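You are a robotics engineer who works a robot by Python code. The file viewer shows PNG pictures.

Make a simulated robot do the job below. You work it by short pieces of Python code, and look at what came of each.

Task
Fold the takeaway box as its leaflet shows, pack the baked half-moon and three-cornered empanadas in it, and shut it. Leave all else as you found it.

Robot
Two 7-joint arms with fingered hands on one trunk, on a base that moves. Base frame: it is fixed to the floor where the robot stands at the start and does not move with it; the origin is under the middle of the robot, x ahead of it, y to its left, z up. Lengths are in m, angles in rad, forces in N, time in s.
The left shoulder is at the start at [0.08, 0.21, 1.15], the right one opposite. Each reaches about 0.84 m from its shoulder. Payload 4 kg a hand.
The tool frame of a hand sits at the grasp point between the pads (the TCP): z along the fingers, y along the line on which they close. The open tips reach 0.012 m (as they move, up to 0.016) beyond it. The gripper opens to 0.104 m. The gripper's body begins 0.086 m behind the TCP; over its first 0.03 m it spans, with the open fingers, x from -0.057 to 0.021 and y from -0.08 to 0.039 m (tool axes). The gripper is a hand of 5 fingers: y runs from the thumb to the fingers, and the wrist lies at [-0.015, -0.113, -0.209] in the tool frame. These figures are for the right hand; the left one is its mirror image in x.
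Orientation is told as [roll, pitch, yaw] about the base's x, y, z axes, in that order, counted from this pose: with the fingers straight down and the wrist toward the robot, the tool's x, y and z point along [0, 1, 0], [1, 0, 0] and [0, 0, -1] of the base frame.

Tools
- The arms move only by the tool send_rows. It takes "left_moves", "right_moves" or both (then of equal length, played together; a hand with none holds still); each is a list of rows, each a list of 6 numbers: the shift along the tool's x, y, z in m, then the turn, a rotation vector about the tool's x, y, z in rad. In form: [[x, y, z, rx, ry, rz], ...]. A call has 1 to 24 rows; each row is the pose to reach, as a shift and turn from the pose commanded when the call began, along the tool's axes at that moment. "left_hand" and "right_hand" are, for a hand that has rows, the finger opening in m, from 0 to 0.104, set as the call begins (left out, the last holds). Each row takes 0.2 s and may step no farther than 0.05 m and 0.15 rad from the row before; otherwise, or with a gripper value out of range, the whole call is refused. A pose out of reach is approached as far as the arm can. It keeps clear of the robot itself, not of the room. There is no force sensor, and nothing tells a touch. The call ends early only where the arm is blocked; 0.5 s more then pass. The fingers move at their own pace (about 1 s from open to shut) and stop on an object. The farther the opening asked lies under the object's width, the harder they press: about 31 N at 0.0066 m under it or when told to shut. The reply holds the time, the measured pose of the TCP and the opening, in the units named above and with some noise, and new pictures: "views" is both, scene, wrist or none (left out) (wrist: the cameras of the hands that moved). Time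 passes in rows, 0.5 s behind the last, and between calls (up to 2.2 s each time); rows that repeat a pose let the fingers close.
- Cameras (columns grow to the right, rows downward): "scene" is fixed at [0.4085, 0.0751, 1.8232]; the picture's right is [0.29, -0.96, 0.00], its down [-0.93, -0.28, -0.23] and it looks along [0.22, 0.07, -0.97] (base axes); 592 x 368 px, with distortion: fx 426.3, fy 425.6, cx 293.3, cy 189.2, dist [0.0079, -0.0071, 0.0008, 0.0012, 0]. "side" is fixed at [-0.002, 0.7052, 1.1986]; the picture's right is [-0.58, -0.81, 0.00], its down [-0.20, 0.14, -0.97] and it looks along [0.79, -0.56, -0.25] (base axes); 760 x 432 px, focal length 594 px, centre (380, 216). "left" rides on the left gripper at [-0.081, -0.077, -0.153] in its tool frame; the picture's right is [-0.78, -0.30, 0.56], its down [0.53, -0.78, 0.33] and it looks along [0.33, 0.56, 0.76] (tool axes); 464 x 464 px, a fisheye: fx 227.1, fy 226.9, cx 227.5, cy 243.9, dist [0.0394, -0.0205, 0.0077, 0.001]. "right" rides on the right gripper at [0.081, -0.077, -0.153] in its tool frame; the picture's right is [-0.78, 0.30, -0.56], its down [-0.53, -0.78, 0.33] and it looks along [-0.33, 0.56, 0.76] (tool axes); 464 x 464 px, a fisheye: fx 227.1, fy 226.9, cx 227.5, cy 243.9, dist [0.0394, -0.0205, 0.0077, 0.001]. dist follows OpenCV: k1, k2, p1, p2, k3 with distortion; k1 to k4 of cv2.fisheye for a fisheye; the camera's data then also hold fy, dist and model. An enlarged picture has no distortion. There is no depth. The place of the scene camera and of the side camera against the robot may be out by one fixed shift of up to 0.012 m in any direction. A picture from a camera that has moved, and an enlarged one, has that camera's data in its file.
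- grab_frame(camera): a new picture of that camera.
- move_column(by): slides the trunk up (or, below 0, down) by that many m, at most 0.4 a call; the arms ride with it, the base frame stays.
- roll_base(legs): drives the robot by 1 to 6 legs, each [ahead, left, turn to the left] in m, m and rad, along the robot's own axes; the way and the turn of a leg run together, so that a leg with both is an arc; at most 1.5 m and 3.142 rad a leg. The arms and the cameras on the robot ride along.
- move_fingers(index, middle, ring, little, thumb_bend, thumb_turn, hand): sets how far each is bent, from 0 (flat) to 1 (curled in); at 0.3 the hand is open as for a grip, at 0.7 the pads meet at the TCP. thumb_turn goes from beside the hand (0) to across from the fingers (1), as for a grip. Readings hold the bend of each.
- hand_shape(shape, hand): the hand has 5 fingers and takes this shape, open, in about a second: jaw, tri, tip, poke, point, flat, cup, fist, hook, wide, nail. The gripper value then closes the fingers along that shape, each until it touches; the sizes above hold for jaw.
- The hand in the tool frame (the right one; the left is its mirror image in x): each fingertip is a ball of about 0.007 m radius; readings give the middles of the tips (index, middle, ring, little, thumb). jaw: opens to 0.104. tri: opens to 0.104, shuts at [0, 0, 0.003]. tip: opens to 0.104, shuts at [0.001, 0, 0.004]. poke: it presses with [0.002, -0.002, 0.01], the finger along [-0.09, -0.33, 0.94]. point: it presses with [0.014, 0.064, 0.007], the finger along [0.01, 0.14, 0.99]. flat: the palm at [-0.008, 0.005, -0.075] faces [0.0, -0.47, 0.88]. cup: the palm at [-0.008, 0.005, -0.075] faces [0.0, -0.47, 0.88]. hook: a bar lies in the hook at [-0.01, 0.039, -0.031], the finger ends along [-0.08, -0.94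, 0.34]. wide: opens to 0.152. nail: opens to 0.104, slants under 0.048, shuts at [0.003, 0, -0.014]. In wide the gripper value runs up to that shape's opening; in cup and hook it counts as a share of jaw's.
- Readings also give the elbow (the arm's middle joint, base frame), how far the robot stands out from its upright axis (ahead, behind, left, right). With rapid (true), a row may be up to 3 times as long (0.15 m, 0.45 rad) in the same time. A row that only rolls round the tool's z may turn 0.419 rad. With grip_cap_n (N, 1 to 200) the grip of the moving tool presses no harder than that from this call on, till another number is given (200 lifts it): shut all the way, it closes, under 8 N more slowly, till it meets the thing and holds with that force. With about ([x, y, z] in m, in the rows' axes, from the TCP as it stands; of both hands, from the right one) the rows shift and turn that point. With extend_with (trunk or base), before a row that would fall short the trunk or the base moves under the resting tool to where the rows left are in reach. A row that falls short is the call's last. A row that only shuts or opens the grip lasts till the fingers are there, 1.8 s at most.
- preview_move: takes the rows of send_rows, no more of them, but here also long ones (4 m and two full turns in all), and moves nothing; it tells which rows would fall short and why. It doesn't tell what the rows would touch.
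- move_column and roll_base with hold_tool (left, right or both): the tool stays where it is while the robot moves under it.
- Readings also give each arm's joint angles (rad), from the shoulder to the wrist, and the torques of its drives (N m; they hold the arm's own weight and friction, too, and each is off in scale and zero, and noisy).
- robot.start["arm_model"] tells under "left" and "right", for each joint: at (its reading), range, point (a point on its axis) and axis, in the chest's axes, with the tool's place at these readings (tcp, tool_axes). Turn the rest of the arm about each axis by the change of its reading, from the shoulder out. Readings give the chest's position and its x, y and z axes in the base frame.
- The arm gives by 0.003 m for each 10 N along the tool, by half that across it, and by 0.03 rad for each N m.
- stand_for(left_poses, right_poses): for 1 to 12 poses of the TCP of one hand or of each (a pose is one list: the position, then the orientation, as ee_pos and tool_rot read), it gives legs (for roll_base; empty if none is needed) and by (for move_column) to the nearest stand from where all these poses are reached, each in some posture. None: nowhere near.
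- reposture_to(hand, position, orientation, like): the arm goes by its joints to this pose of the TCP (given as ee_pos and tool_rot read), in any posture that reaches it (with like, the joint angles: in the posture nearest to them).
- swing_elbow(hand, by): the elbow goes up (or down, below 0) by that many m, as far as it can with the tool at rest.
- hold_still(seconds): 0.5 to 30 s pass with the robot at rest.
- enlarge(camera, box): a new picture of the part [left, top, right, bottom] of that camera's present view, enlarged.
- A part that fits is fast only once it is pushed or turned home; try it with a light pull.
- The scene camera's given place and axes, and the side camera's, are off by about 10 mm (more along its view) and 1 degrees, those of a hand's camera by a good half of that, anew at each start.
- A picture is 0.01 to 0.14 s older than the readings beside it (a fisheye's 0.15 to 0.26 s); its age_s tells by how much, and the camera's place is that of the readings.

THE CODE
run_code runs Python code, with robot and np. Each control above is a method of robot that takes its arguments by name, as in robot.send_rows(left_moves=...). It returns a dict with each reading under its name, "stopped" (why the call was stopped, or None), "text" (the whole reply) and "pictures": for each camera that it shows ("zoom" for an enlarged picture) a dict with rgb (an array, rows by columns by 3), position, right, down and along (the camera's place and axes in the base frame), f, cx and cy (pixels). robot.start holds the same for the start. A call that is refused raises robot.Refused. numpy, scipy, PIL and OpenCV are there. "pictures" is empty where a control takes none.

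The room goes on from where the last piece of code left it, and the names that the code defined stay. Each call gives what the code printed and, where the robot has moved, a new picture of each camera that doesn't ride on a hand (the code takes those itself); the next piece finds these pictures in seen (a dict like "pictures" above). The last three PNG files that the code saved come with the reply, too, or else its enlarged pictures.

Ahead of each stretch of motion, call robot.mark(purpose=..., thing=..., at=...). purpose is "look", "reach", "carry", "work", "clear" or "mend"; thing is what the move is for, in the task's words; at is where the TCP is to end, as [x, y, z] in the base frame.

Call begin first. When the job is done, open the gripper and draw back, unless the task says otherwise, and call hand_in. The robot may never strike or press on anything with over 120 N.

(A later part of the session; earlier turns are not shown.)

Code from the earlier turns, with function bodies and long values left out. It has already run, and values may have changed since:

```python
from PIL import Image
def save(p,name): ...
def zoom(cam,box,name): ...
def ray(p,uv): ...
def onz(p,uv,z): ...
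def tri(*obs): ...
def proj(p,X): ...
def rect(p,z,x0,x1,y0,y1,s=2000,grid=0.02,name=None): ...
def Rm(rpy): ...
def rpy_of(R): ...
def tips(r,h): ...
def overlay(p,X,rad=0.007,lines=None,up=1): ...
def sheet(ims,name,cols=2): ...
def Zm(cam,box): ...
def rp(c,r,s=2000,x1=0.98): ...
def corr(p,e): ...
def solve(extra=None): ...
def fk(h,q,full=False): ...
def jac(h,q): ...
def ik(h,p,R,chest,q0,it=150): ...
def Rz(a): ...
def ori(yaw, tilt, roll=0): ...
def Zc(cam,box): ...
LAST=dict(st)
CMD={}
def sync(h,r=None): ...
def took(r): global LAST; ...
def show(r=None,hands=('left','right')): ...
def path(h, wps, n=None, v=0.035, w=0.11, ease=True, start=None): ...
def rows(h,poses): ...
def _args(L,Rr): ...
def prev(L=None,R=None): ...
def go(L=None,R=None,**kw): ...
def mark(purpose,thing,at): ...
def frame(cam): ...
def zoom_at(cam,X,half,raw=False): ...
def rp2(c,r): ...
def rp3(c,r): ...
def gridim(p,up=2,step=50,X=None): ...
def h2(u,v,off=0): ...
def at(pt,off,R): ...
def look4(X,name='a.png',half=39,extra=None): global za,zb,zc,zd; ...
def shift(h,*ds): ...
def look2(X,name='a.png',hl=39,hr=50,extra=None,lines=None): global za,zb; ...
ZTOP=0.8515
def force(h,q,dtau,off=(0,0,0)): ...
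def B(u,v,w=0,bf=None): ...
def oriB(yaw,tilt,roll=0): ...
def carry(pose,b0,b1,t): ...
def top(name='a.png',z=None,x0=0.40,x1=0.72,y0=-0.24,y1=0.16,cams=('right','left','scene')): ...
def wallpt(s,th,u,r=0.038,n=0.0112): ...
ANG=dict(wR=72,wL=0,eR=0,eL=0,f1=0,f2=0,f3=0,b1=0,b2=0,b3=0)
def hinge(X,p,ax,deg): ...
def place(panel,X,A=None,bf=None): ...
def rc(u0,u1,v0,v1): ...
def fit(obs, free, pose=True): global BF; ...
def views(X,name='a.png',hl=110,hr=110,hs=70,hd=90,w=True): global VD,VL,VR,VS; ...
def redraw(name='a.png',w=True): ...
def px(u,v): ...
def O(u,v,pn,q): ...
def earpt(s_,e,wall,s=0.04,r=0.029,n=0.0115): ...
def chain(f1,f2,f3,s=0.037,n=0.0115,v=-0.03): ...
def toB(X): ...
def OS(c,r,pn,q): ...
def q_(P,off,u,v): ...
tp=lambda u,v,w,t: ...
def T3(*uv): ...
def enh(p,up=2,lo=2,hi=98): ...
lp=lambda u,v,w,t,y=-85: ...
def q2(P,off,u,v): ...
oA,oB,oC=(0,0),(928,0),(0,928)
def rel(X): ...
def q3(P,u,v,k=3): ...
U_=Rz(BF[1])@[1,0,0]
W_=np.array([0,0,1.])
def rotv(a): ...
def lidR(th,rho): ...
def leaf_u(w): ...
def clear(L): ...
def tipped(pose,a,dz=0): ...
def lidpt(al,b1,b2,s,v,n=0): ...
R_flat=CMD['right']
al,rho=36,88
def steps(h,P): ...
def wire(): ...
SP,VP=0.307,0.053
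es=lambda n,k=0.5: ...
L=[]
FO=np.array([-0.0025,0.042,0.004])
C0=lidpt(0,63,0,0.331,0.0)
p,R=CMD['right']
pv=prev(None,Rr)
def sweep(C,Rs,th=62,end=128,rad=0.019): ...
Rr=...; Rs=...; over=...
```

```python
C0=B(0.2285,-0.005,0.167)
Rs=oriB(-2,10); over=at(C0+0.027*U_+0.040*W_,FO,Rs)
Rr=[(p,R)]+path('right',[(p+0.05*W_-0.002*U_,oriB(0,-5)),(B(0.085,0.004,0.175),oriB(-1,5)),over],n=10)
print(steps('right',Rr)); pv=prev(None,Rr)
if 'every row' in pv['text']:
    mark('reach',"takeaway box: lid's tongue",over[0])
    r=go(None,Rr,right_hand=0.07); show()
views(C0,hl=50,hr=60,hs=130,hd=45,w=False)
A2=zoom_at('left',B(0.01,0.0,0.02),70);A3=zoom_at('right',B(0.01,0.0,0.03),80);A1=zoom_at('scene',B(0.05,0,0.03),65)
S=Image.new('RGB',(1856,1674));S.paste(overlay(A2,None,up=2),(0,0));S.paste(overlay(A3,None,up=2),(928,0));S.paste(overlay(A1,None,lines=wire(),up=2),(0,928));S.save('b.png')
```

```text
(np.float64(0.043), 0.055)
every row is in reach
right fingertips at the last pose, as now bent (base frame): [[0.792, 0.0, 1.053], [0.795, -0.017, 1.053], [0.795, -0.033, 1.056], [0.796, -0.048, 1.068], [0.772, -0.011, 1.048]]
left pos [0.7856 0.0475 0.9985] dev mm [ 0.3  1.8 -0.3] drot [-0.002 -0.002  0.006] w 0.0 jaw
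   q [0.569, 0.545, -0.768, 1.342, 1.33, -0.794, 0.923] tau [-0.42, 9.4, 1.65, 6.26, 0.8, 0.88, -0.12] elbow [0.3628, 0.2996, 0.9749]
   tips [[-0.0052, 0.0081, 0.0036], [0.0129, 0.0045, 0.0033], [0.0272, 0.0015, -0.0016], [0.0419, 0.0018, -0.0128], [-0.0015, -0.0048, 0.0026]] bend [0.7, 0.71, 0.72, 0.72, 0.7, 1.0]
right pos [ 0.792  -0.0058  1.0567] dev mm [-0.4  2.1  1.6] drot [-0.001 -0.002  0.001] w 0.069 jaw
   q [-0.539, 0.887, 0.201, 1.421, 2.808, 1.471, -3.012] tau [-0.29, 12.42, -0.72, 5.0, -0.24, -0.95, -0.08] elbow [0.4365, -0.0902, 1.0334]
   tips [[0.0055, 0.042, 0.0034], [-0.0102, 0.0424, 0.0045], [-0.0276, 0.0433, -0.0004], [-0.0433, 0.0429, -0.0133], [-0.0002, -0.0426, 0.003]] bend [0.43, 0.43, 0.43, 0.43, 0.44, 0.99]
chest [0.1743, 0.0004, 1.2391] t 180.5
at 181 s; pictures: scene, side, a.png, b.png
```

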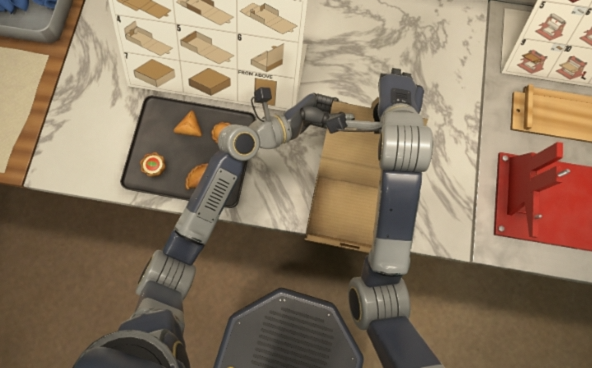

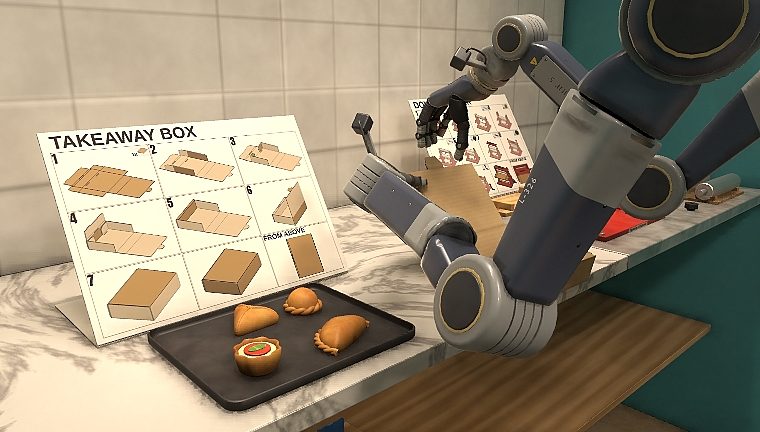

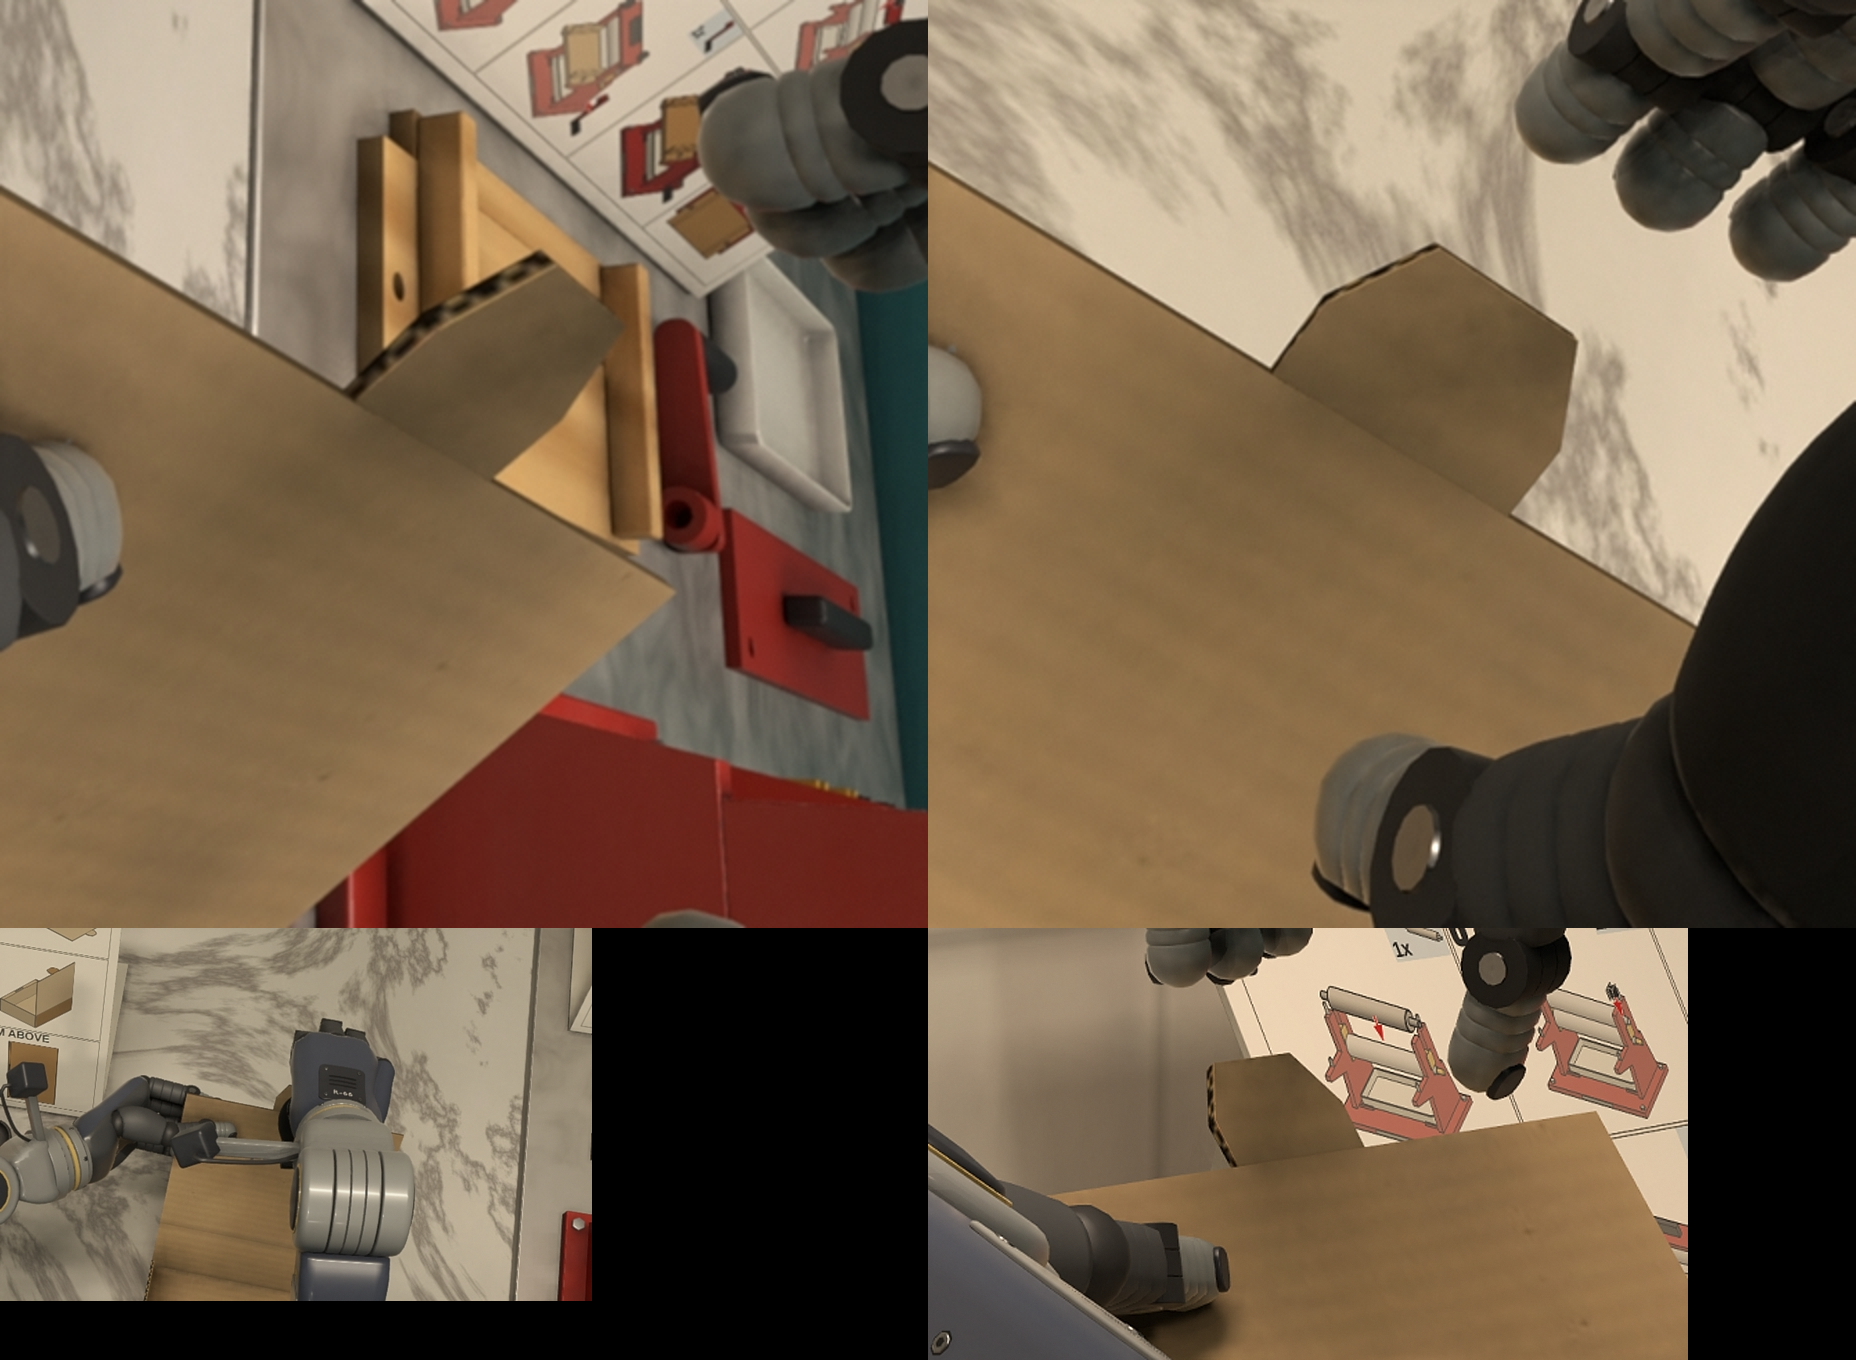

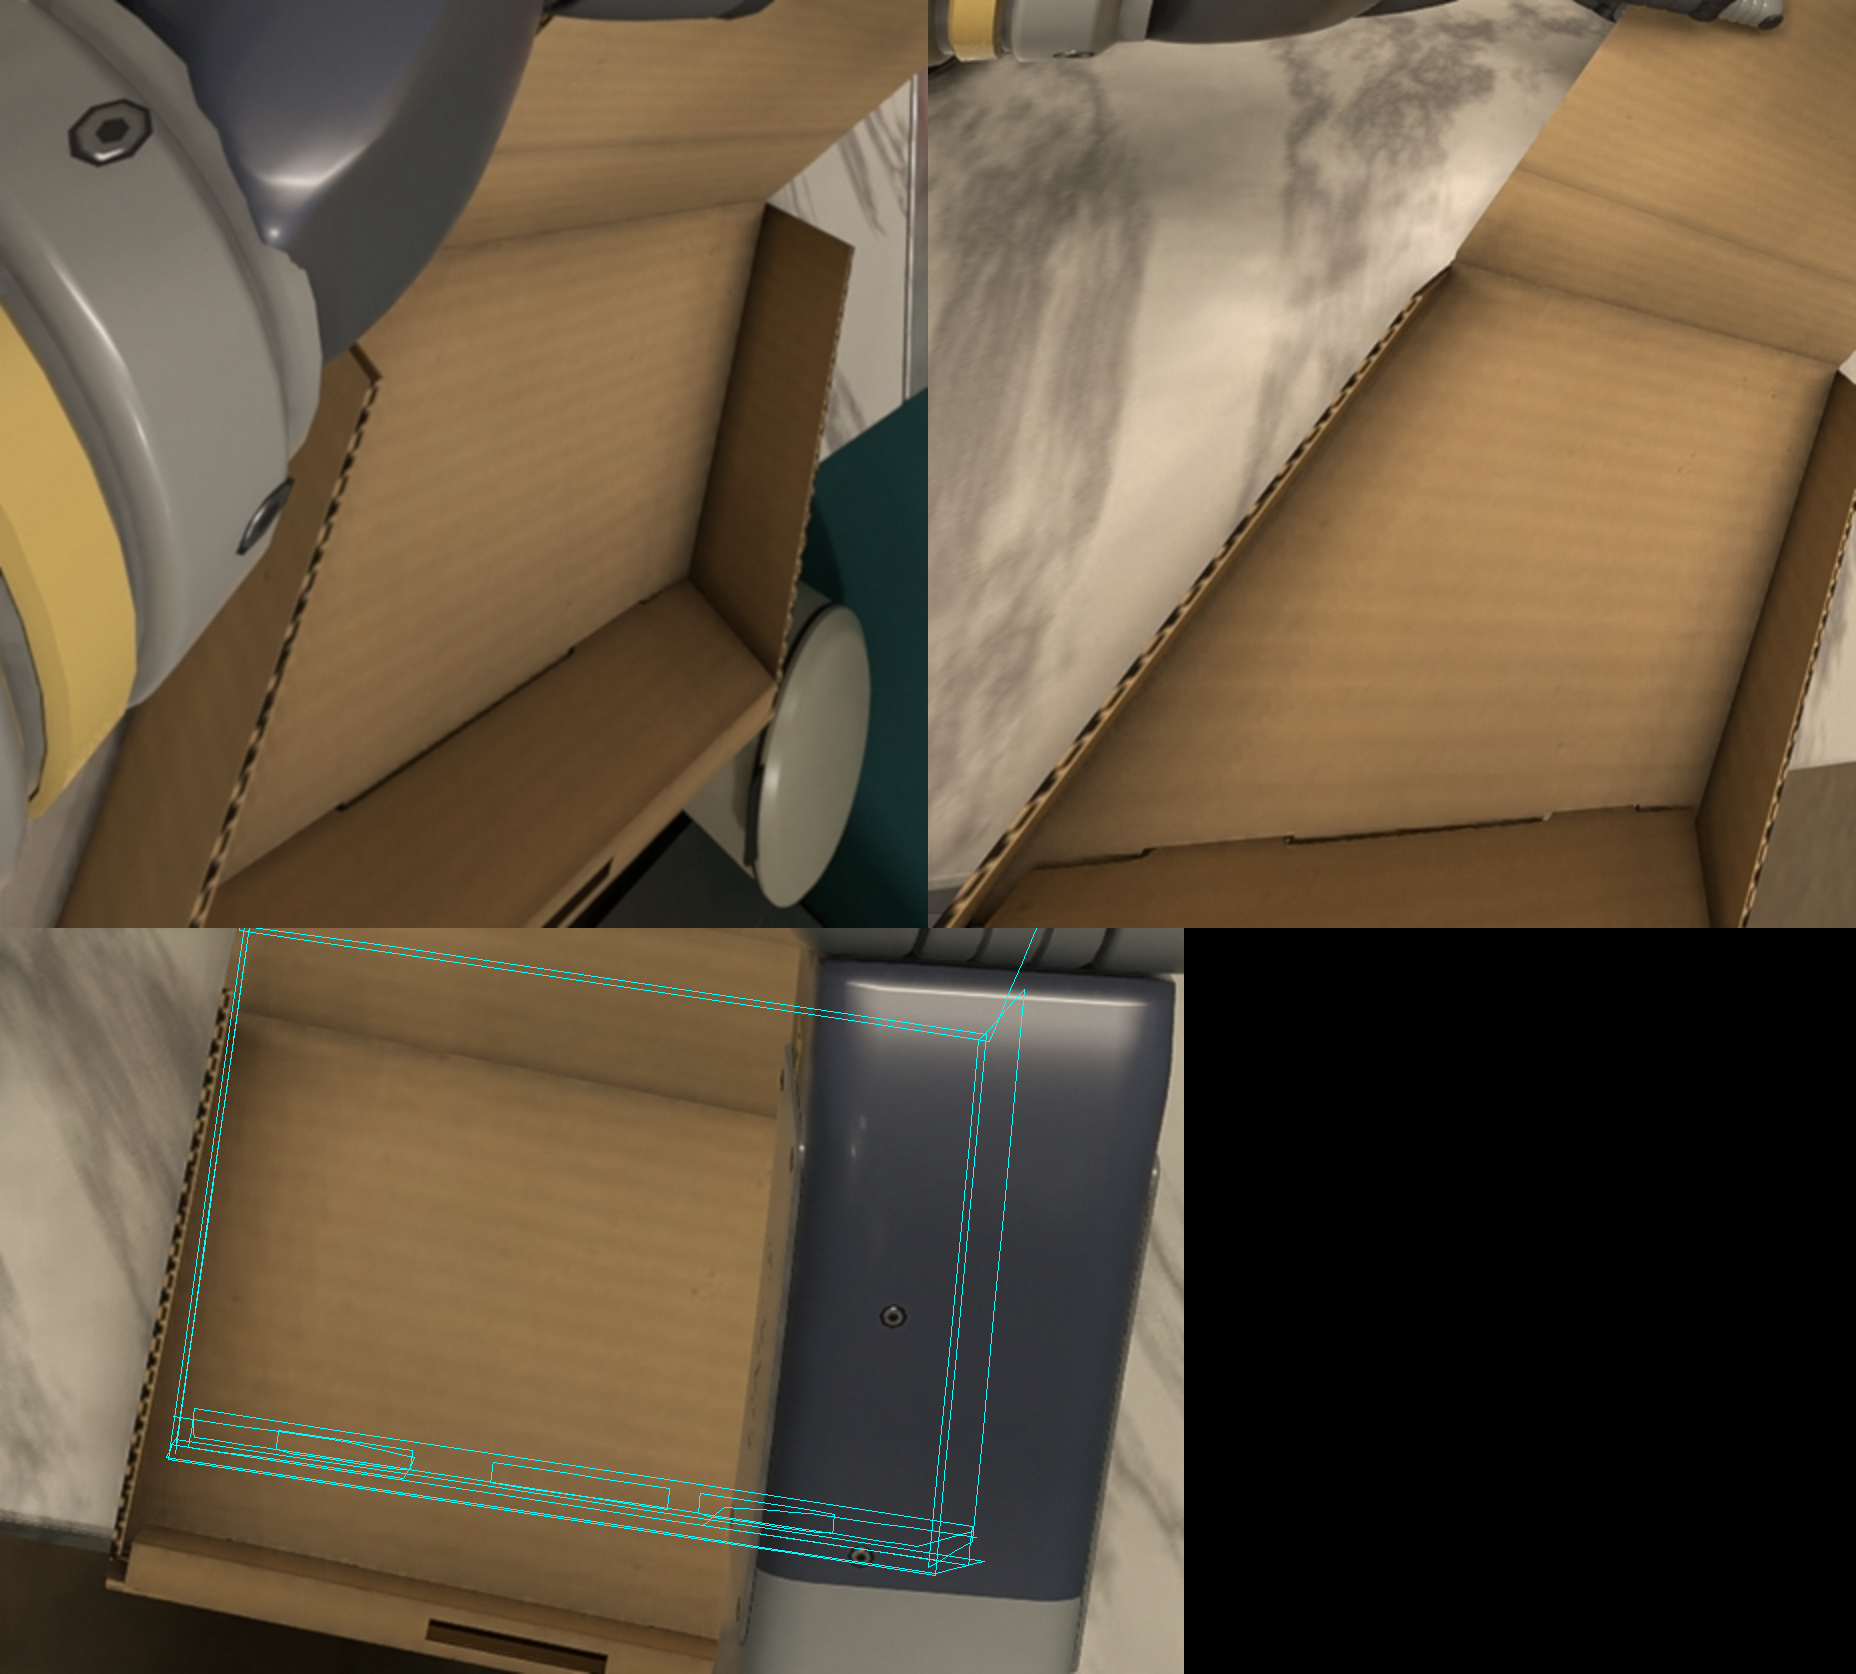

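```python
TP={}
for nm,uv in {'rL':[(358,400),(1277,372),(1238,1166)],'rR':[(493,480),(1510,516),(1364,1147)],'tL':[(552,266),(1437,248),(1216,1065)],'tR':[(624,323),(1576,343),(1291,1053)],'lid R':[(675,593),(1596,1111)]}.items():
    X=T3(*uv); TP[nm]=X[0]; print(nm,toB(X[0]).round(4),np.round(X[1],4))
for nm,obs in {'wL rear top':[q2(A1,oC,226,990),q2(A2,oA,376,378),q2(A3,oB,1418,292)],'b1 left':[q2(A1,oC,243,1011),q2(A3,oB,1453,262)],'b1 right':[q2(A2,oA,766,203),q2(A3,oB,1838,368)],'floor corner R':[q2(A2,oA,690,577),q2(A3,oB,1697,808)],'slot R':[q2(A2,oA,612,858),q2(A1,oC,607,1657)]}.items():
    X=tri(*obs); print(nm,toB(X[0]).round(4),np.round(X[1],4))
for nm,q in (('wall front top',(117,1556)),('front top inner',(108,1580)),('rim rear',(133,1543))): print(nm,toB(onz(*q2(A1,oC,*q),ZTOP+0.047)).round(4))
print(toB(tips(LAST,'left')).round(4),toB(tips(LAST,'right')).round(4))
```

```text
rL [0.2291 0.0148 0.1662] [0.0021 0.0007 0.0025]
rR [ 0.2266 -0.0244  0.1663] [0.0022 0.0007 0.0026]
tL [0.2442 0.0066 0.1857] [0.0017 0.0005 0.0019]
tR [ 0.243  -0.0171  0.186 ] [0.0017 0.0009 0.0019]
lid R [ 0.2213 -0.0996  0.1665] [0.0021 0.0021]
wL rear top [0.104  0.0995 0.072 ] [0.0021 0.0014 0.0007]
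b1 left [0.1115 0.0961 0.0263] [0.0011 0.0011]
b1 right [ 0.1018 -0.0891  0.0285] [0.0005 0.0005]
floor corner R [-0.0229 -0.0789  0.0144] [0.0007 0.0007]
slot R [-0.0386 -0.0108  0.0532] [0.001 0.001]
wall front top [-0.0322  0.1073  0.047 ]
front top inner [-0.0381  0.1086  0.047 ]
rim rear [-0.0285  0.104   0.047 ]
[[0.2242 0.0511 0.148 ]
 [0.213  0.0519 0.1333]
 [0.2041 0.0572 0.1219]
 [0.1981 0.0689 0.1089]
 [0.211  0.0521 0.1504]] [[ 0.2556  0.0052  0.2092]
 [ 0.2556 -0.0105  0.2082]
 [ 0.255  -0.0279  0.2132]
 [ 0.2519 -0.0435  0.2258]
 [ 0.172   0.0023  0.1948]]
at 181 s; pictures: none, as the robot has not moved
```

```python
tgt=(lidpt(0,52,0,SP,VP)-0.008*U_-0.001*W_,lidR(58,rho))
dL=tgt[0]-CMD['left'][0]; print(dL)
L=path('left',[tgt],n=5)
Rs=oriB(-2,14)
Ct=(TP['rL']+TP['rR'])/2+dL
over=at(Ct+0.030*U_+0.034*W_,FO,Rs)
Rr=path('right',[over],n=5)
pv=prev(L,Rr+sweep(Ct,Rs,52))
if 'every row' in pv['text']:
    mark('carry','takeaway box flat on the counter',tgt[0])
    r=go(L,Rr); show()
views(Ct,hl=50,hr=60,hs=130,hd=45,w=False)
A2=zoom_at('left',B(0.05,0.0,0.02),80);A3=zoom_at('right',B(0.05,0.0,0.03),90);A1=zoom_at('scene',B(0.05,0,0.03),65)
S=Image.new('RGB',(1856,1674));S.paste(overlay(A2,None,lines=wire(),up=2),(0,0));S.paste(overlay(A3,None,lines=wire(),up=2),(928,0));S.paste(overlay(A1,None,lines=wire(),up=2),(0,928));S.save('b.png')
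```

```text
[ 0.0211  0.003  -0.0193]
every row is in reach
left fingertips at the last pose, as now bent (base frame): [[0.815, 0.046, 0.979], [0.804, 0.046, 0.967], [0.793, 0.049, 0.956], [0.784, 0.061, 0.943], [0.803, 0.046, 0.983]]
right fingertips at the last pose, as now bent (base frame): [[0.808, 0.001, 0.999], [0.81, -0.016, 0.999], [0.812, -0.033, 1.003], [0.811, -0.048, 1.016], [0.727, -0.014, 0.979]]
left pos [0.8056 0.0502 0.9804] dev mm [-0.8  1.5  1. ] drot [-0.002  0.003  0.   ] w 0.0 jaw
   q [0.511, 0.621, -0.749, 1.199, 1.381, -0.819, 0.955] tau [-0.35, 9.87, 1.95, 6.25, 0.84, 0.78, -0.08] elbow [0.3836, 0.3005, 0.9844]
   tips [[-0.0078, 0.0066, 0.0043], [0.0112, 0.0046, 0.0033], [0.0283, 0.0032, 0.0005], [0.0419, 0.0018, -0.0128], [-0.0004, -0.0056, 0.003]] bend [0.7, 0.71, 0.71, 0.72, 0.7, 1.0]
right pos [ 0.8139 -0.0024  1.0276] dev mm [-2.3  1.9  1.5] drot [-0.001 -0.002 -0.001] w 0.069 jaw
   q [-0.531, 0.82, 0.201, 1.365, 2.813, 1.285, -2.979] tau [-0.12, 12.38, -0.92, 5.46, -0.26, -0.9, -0.1] elbow [0.4253, -0.1023, 1.0167]
   tips [[0.0055, 0.042, 0.0034], [-0.0102, 0.0424, 0.0045], [-0.0276, 0.0433, -0.0004], [-0.0433, 0.0429, -0.0133], [-0.0002, -0.0426, 0.003]] bend [0.43, 0.43, 0.43, 0.43, 0.44, 0.99]
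chest [0.1746, 0.0005, 1.2391] t 182.2
at 182 s; pictures: scene, side, a.png, b.png
```

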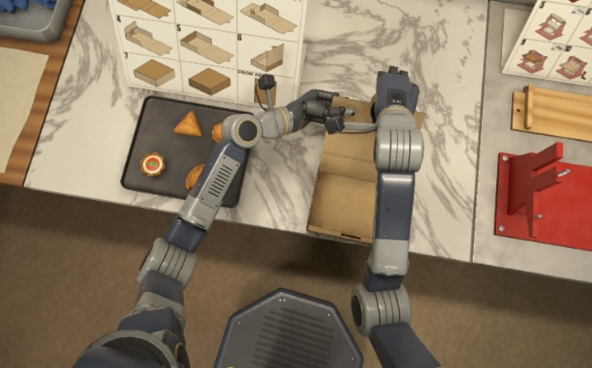

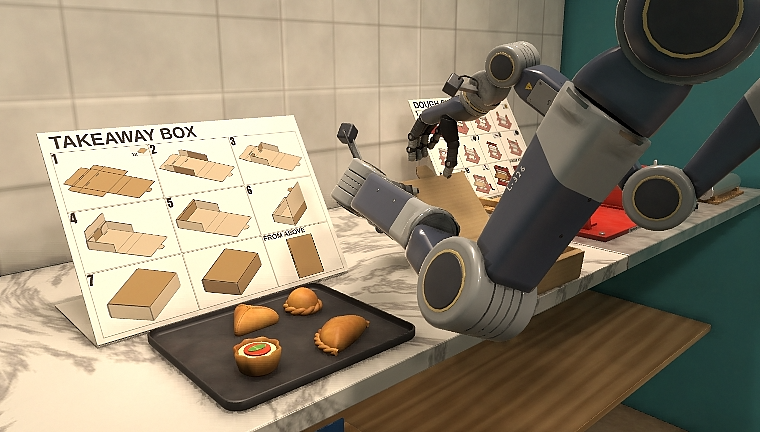

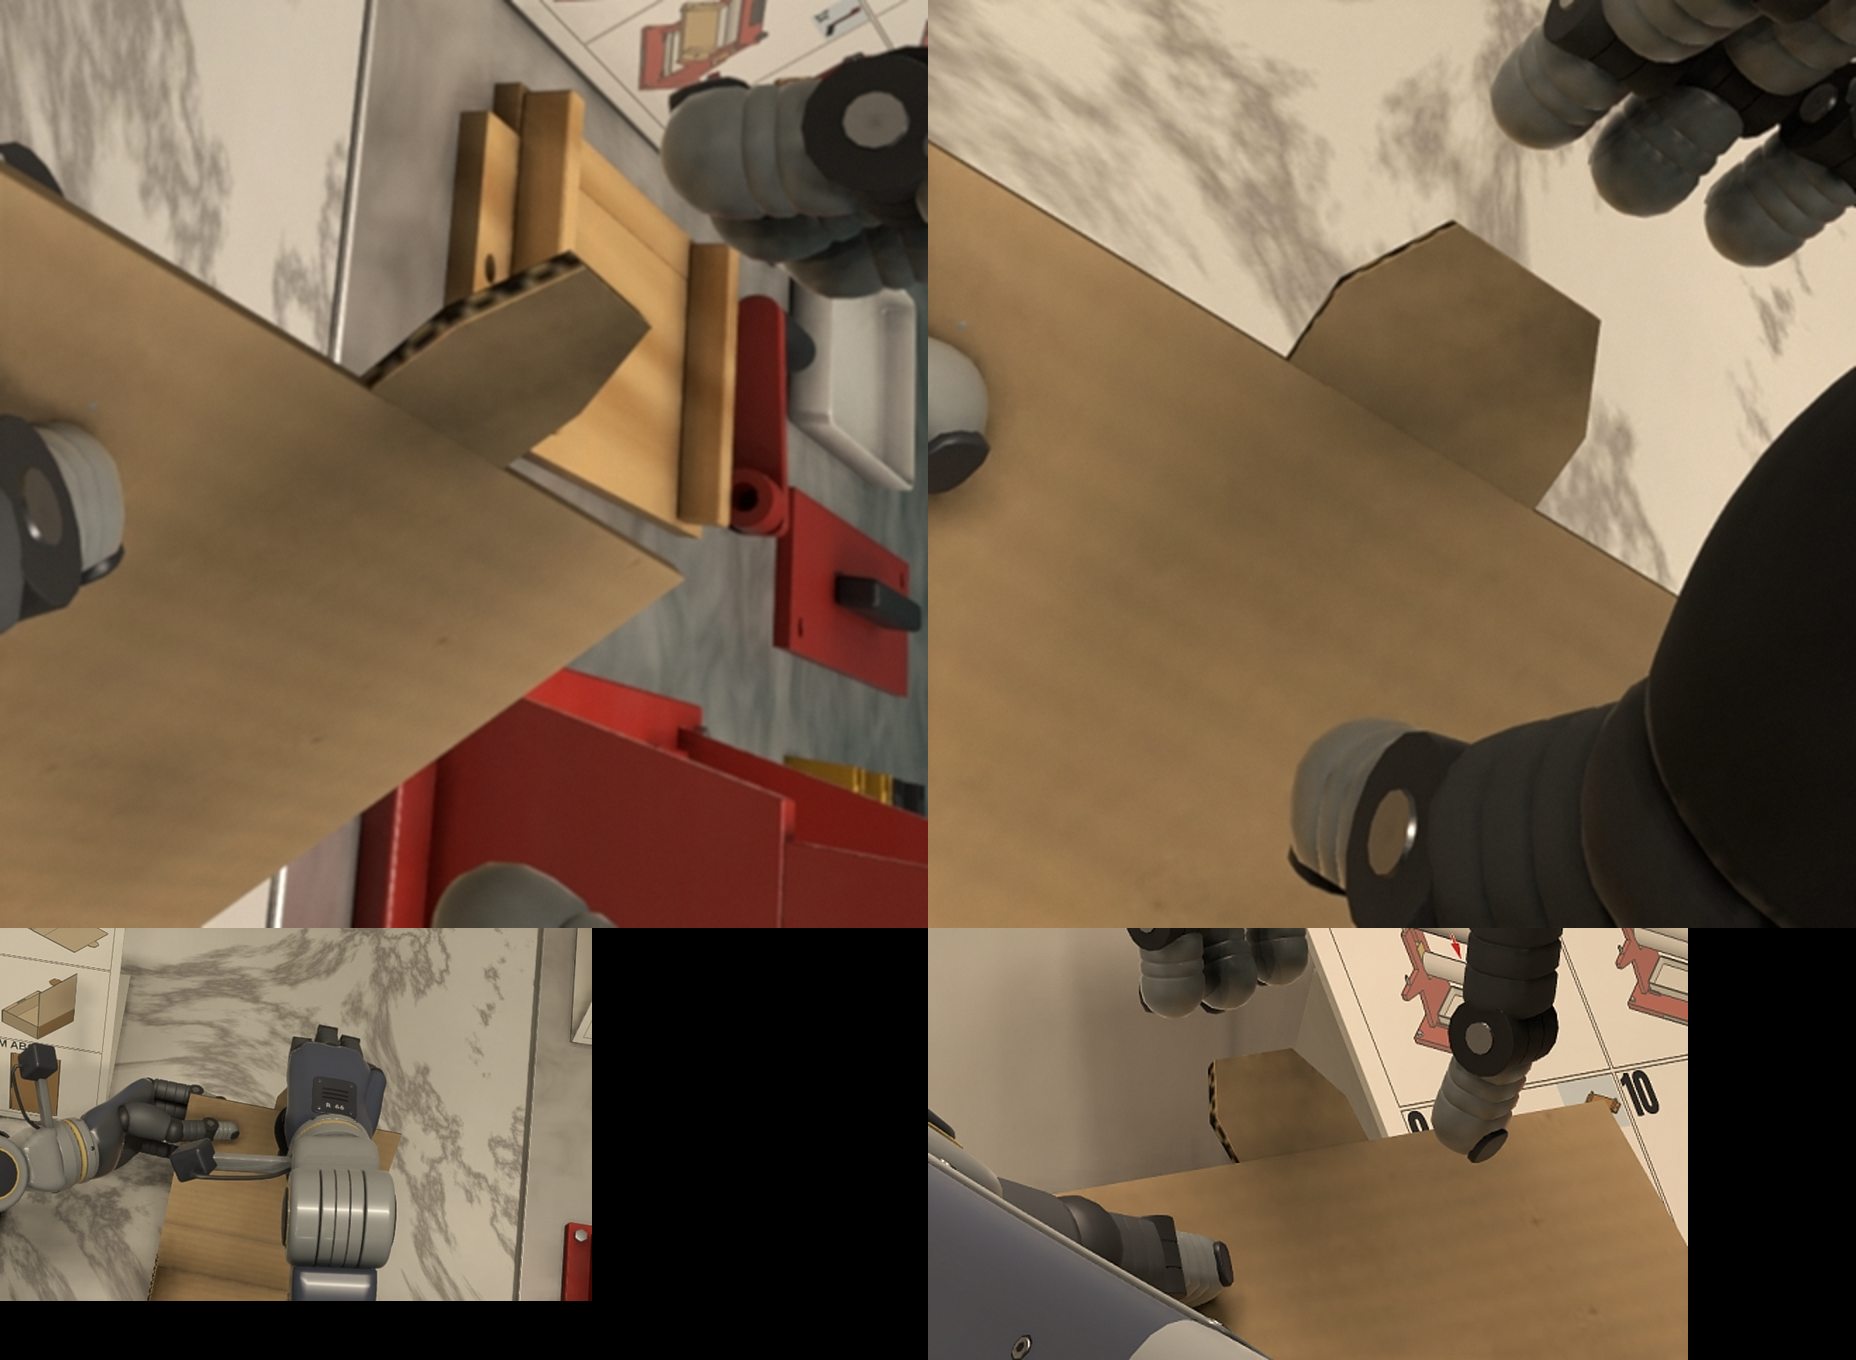

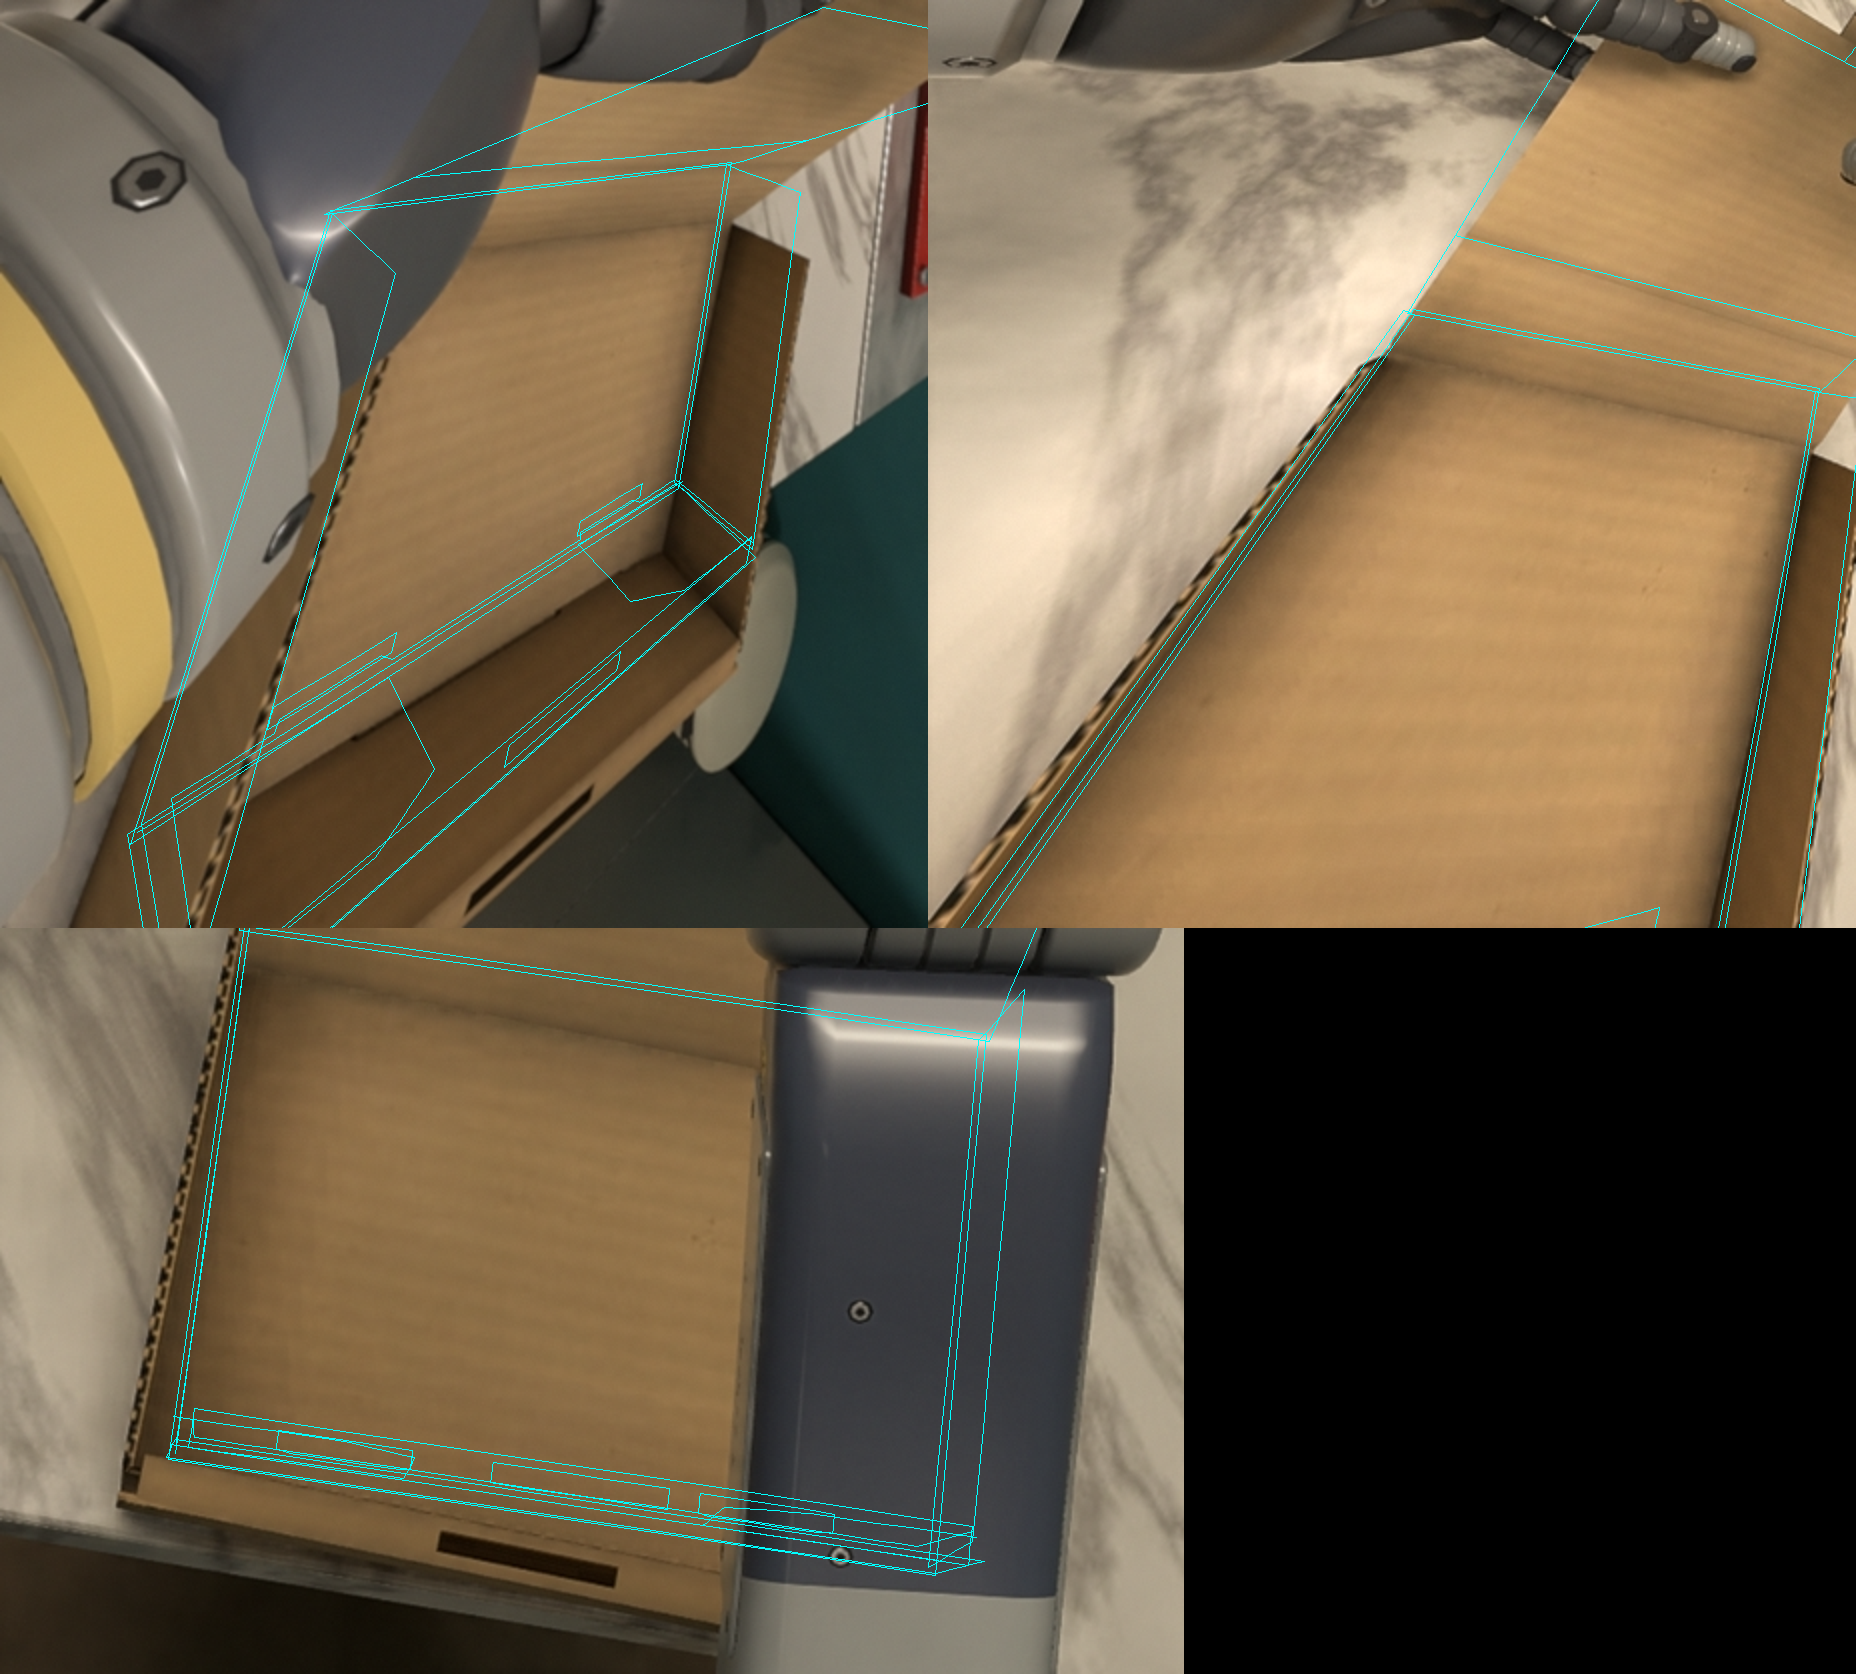

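```python
def T3s(d):
    for nm,uv in d.items():
        X=T3(*uv); TP[nm]=X[0]; print(nm,toB(X[0]).round(4),np.round(X[1],4))
T3s({'rL':[(376,392),(1293,361),(1240,1162)],'rR':[(503,467),(1535,512),(1370,1139)],'tL':[(581,267),(1455,225),(1217,1061)],'tR':[(650,327),(1599,323),(1293,1049)],'lid R':[(684,579),(1601,1100)]})
for nm,obs in {'b1 left':[q2(A1,oC,245,968),q2(A3,oB,1388,352)],'b1 right':[q2(A2,oA,733,223),q2(A3,oB,1814,452)],'slot R':[q2(A2,oA,594,786),q2(A1,oC,618,1568)],'slot L':[q2(A2,oA,471,893),q2(A1,oC,441,1532)]}.items():
    X=tri(*obs); print(nm,toB(X[0]).round(4),np.round(X[1],4))
print(toB(tips(LAST,'right')).round(4))
```

```text
rL [0.2511 0.0132 0.1465] [0.0022 0.0009 0.0028]
rR [ 0.2484 -0.0262  0.1467] [0.0017 0.0009 0.0022]
tL [0.267  0.0049 0.1657] [0.0017 0.0007 0.0019]
tR [ 0.2654 -0.0188  0.166 ] [0.0018 0.001  0.0022]
lid R [ 0.2424 -0.0993  0.1478] [0.0022 0.0022]
b1 left [0.1288 0.0955 0.0044] [0.0001 0.0001]
b1 right [ 0.1175 -0.0922  0.0118] [0.0011 0.0011]
slot R [-0.0182 -0.0099  0.0545] [0.0001 0.0001]
slot L [-0.0156  0.032   0.0536] [0.0005 0.0005]
[[ 0.2773  0.0054  0.183 ]
 [ 0.2774 -0.0103  0.1821]
 [ 0.2765 -0.0277  0.1871]
 [ 0.2724 -0.0432  0.1995]
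 [ 0.195   0.0026  0.1628]]
at 182 s; pictures: none, as the robot has not moved
```

```python
Cc=B(0.2506,-0.004,0.1458); Rs=oriB(-3,12)
def arcpt(ang,rad,C=None): return at((Cc if C is None else C)+rad*(np.cos(np.radians(ang))*U_+np.sin(np.radians(ang))*W_),FO,Rs)
Rr=path('right',[arcpt(36,0.031),arcpt(62,0.0185),arcpt(100,0.018),arcpt(138,0.020)],n=8)
pv=prev(None,Rr)
if 'every row' in pv['text']:
    mark('work',"takeaway box: lid's tongue",Rr[-1][0])
    r=go(None,Rr); show()
print(toB(tips(LAST,'right')).round(4))
views(Cc-0.008*U_,hl=45,hr=55,hs=130,hd=35,w=False)
```

```text
every row is in reach
right fingertips at the last pose, as now bent (base frame): [[0.814, 0.002, 1.011], [0.815, -0.015, 1.011], [0.817, -0.032, 1.015], [0.816, -0.047, 1.028], [0.731, -0.011, 0.994]]
left pos [0.8056 0.05   0.9801] dev mm [-0.8  1.3  0.7] drot [-0.001  0.    -0.001] w 0.0 jaw
   q [0.511, 0.621, -0.747, 1.197, 1.384, -0.82, 0.949] tau [0.21, 10.52, 2.92, 6.66, 0.91, 1.32, -0.06] elbow [0.3836, 0.3005, 0.9844]
   tips [[-0.0081, 0.0071, 0.0038], [0.0112, 0.0046, 0.0033], [0.0283, 0.0032, 0.0005], [0.0423, 0.0037, -0.012], [0.0016, -0.0063, 0.003]] bend [0.7, 0.71, 0.71, 0.72, 0.7, 1.0]
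right pos [ 0.7735 -0.0064  1.005 ] dev mm [ 0.7  2.6 -0.9] drot [ 0.001 -0.004  0.005] w 0.0703 jaw
   q [-0.574, 0.696, 0.197, 1.517, 2.803, 1.353, -2.944] tau [-0.28, 10.99, -0.59, 4.43, -0.23, -0.23, -0.17] elbow [0.3941, -0.1106, 0.9948]
   tips [[0.0058, 0.0434, 0.004], [-0.0107, 0.0433, 0.0051], [-0.0276, 0.0433, -0.0004], [-0.0433, 0.0429, -0.0133], [-0.0002, -0.0426, 0.003]] bend [0.43, 0.42, 0.43, 0.43, 0.43, 0.99]
chest [0.1747, 0.0004, 1.2391] t 184.3
[[ 0.2385  0.0069  0.1588]
 [ 0.2379 -0.0096  0.1577]
 [ 0.2359 -0.0265  0.1631]
 [ 0.232  -0.042   0.1756]
 [ 0.1541  0.0049  0.1415]]
at 184 s; pictures: scene, side, a.png
```

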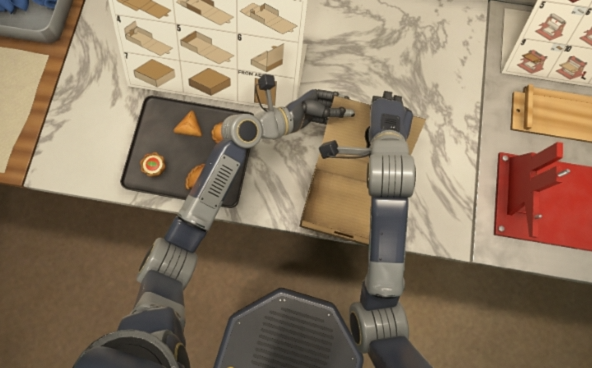

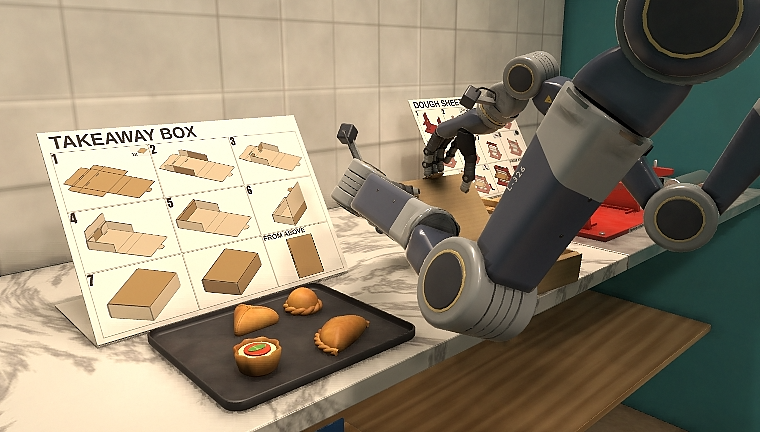

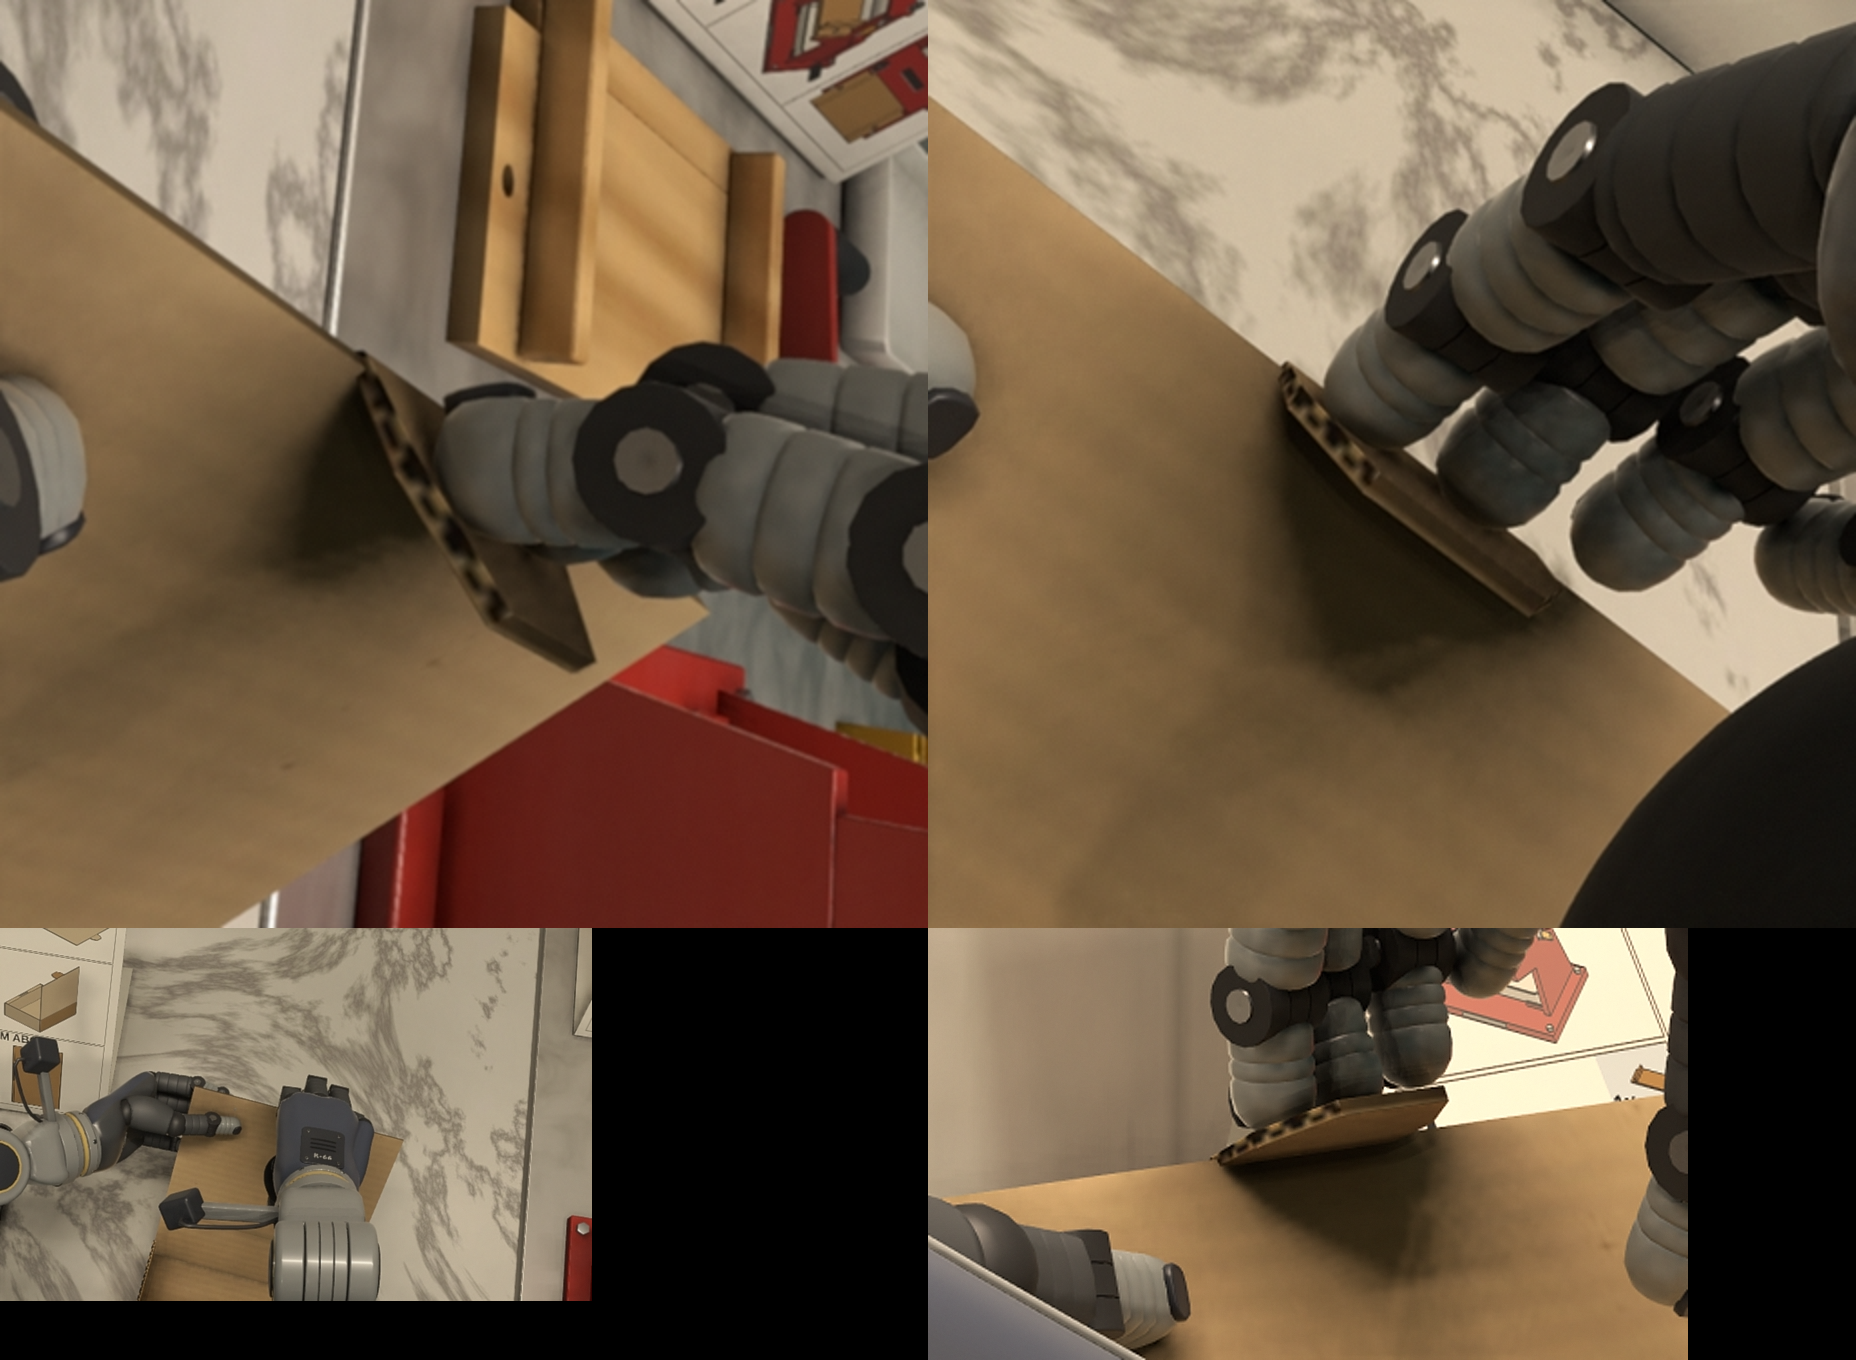

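```python
T3s({'rL':[(360,375),(1281,377),(1222,1162)],'tL':[(492,625),(1365,494),(1338,1112)],'tR':[(577,671),(1447,1103)],'lid R':[(710,608),(1652,1097)]})
d=toB(TP['tL'])-toB(TP['rL']); print(d,np.degrees(np.arctan2(d[2],d[0])))
```

```text
rL [0.2457 0.0123 0.1451] [0.0009 0.0004 0.0012]
tL [0.2245 0.0064 0.1568] [0.0019 0.0005 0.0023]
tR [ 0.2212 -0.0172  0.1562] [0.0024 0.0024]
lid R [ 0.2316 -0.0861  0.1482] [0.0033 0.0033]
[-0.0212 -0.006   0.0118] 151.01478824400644
at 184 s; pictures: none, as the robot has not moved
```

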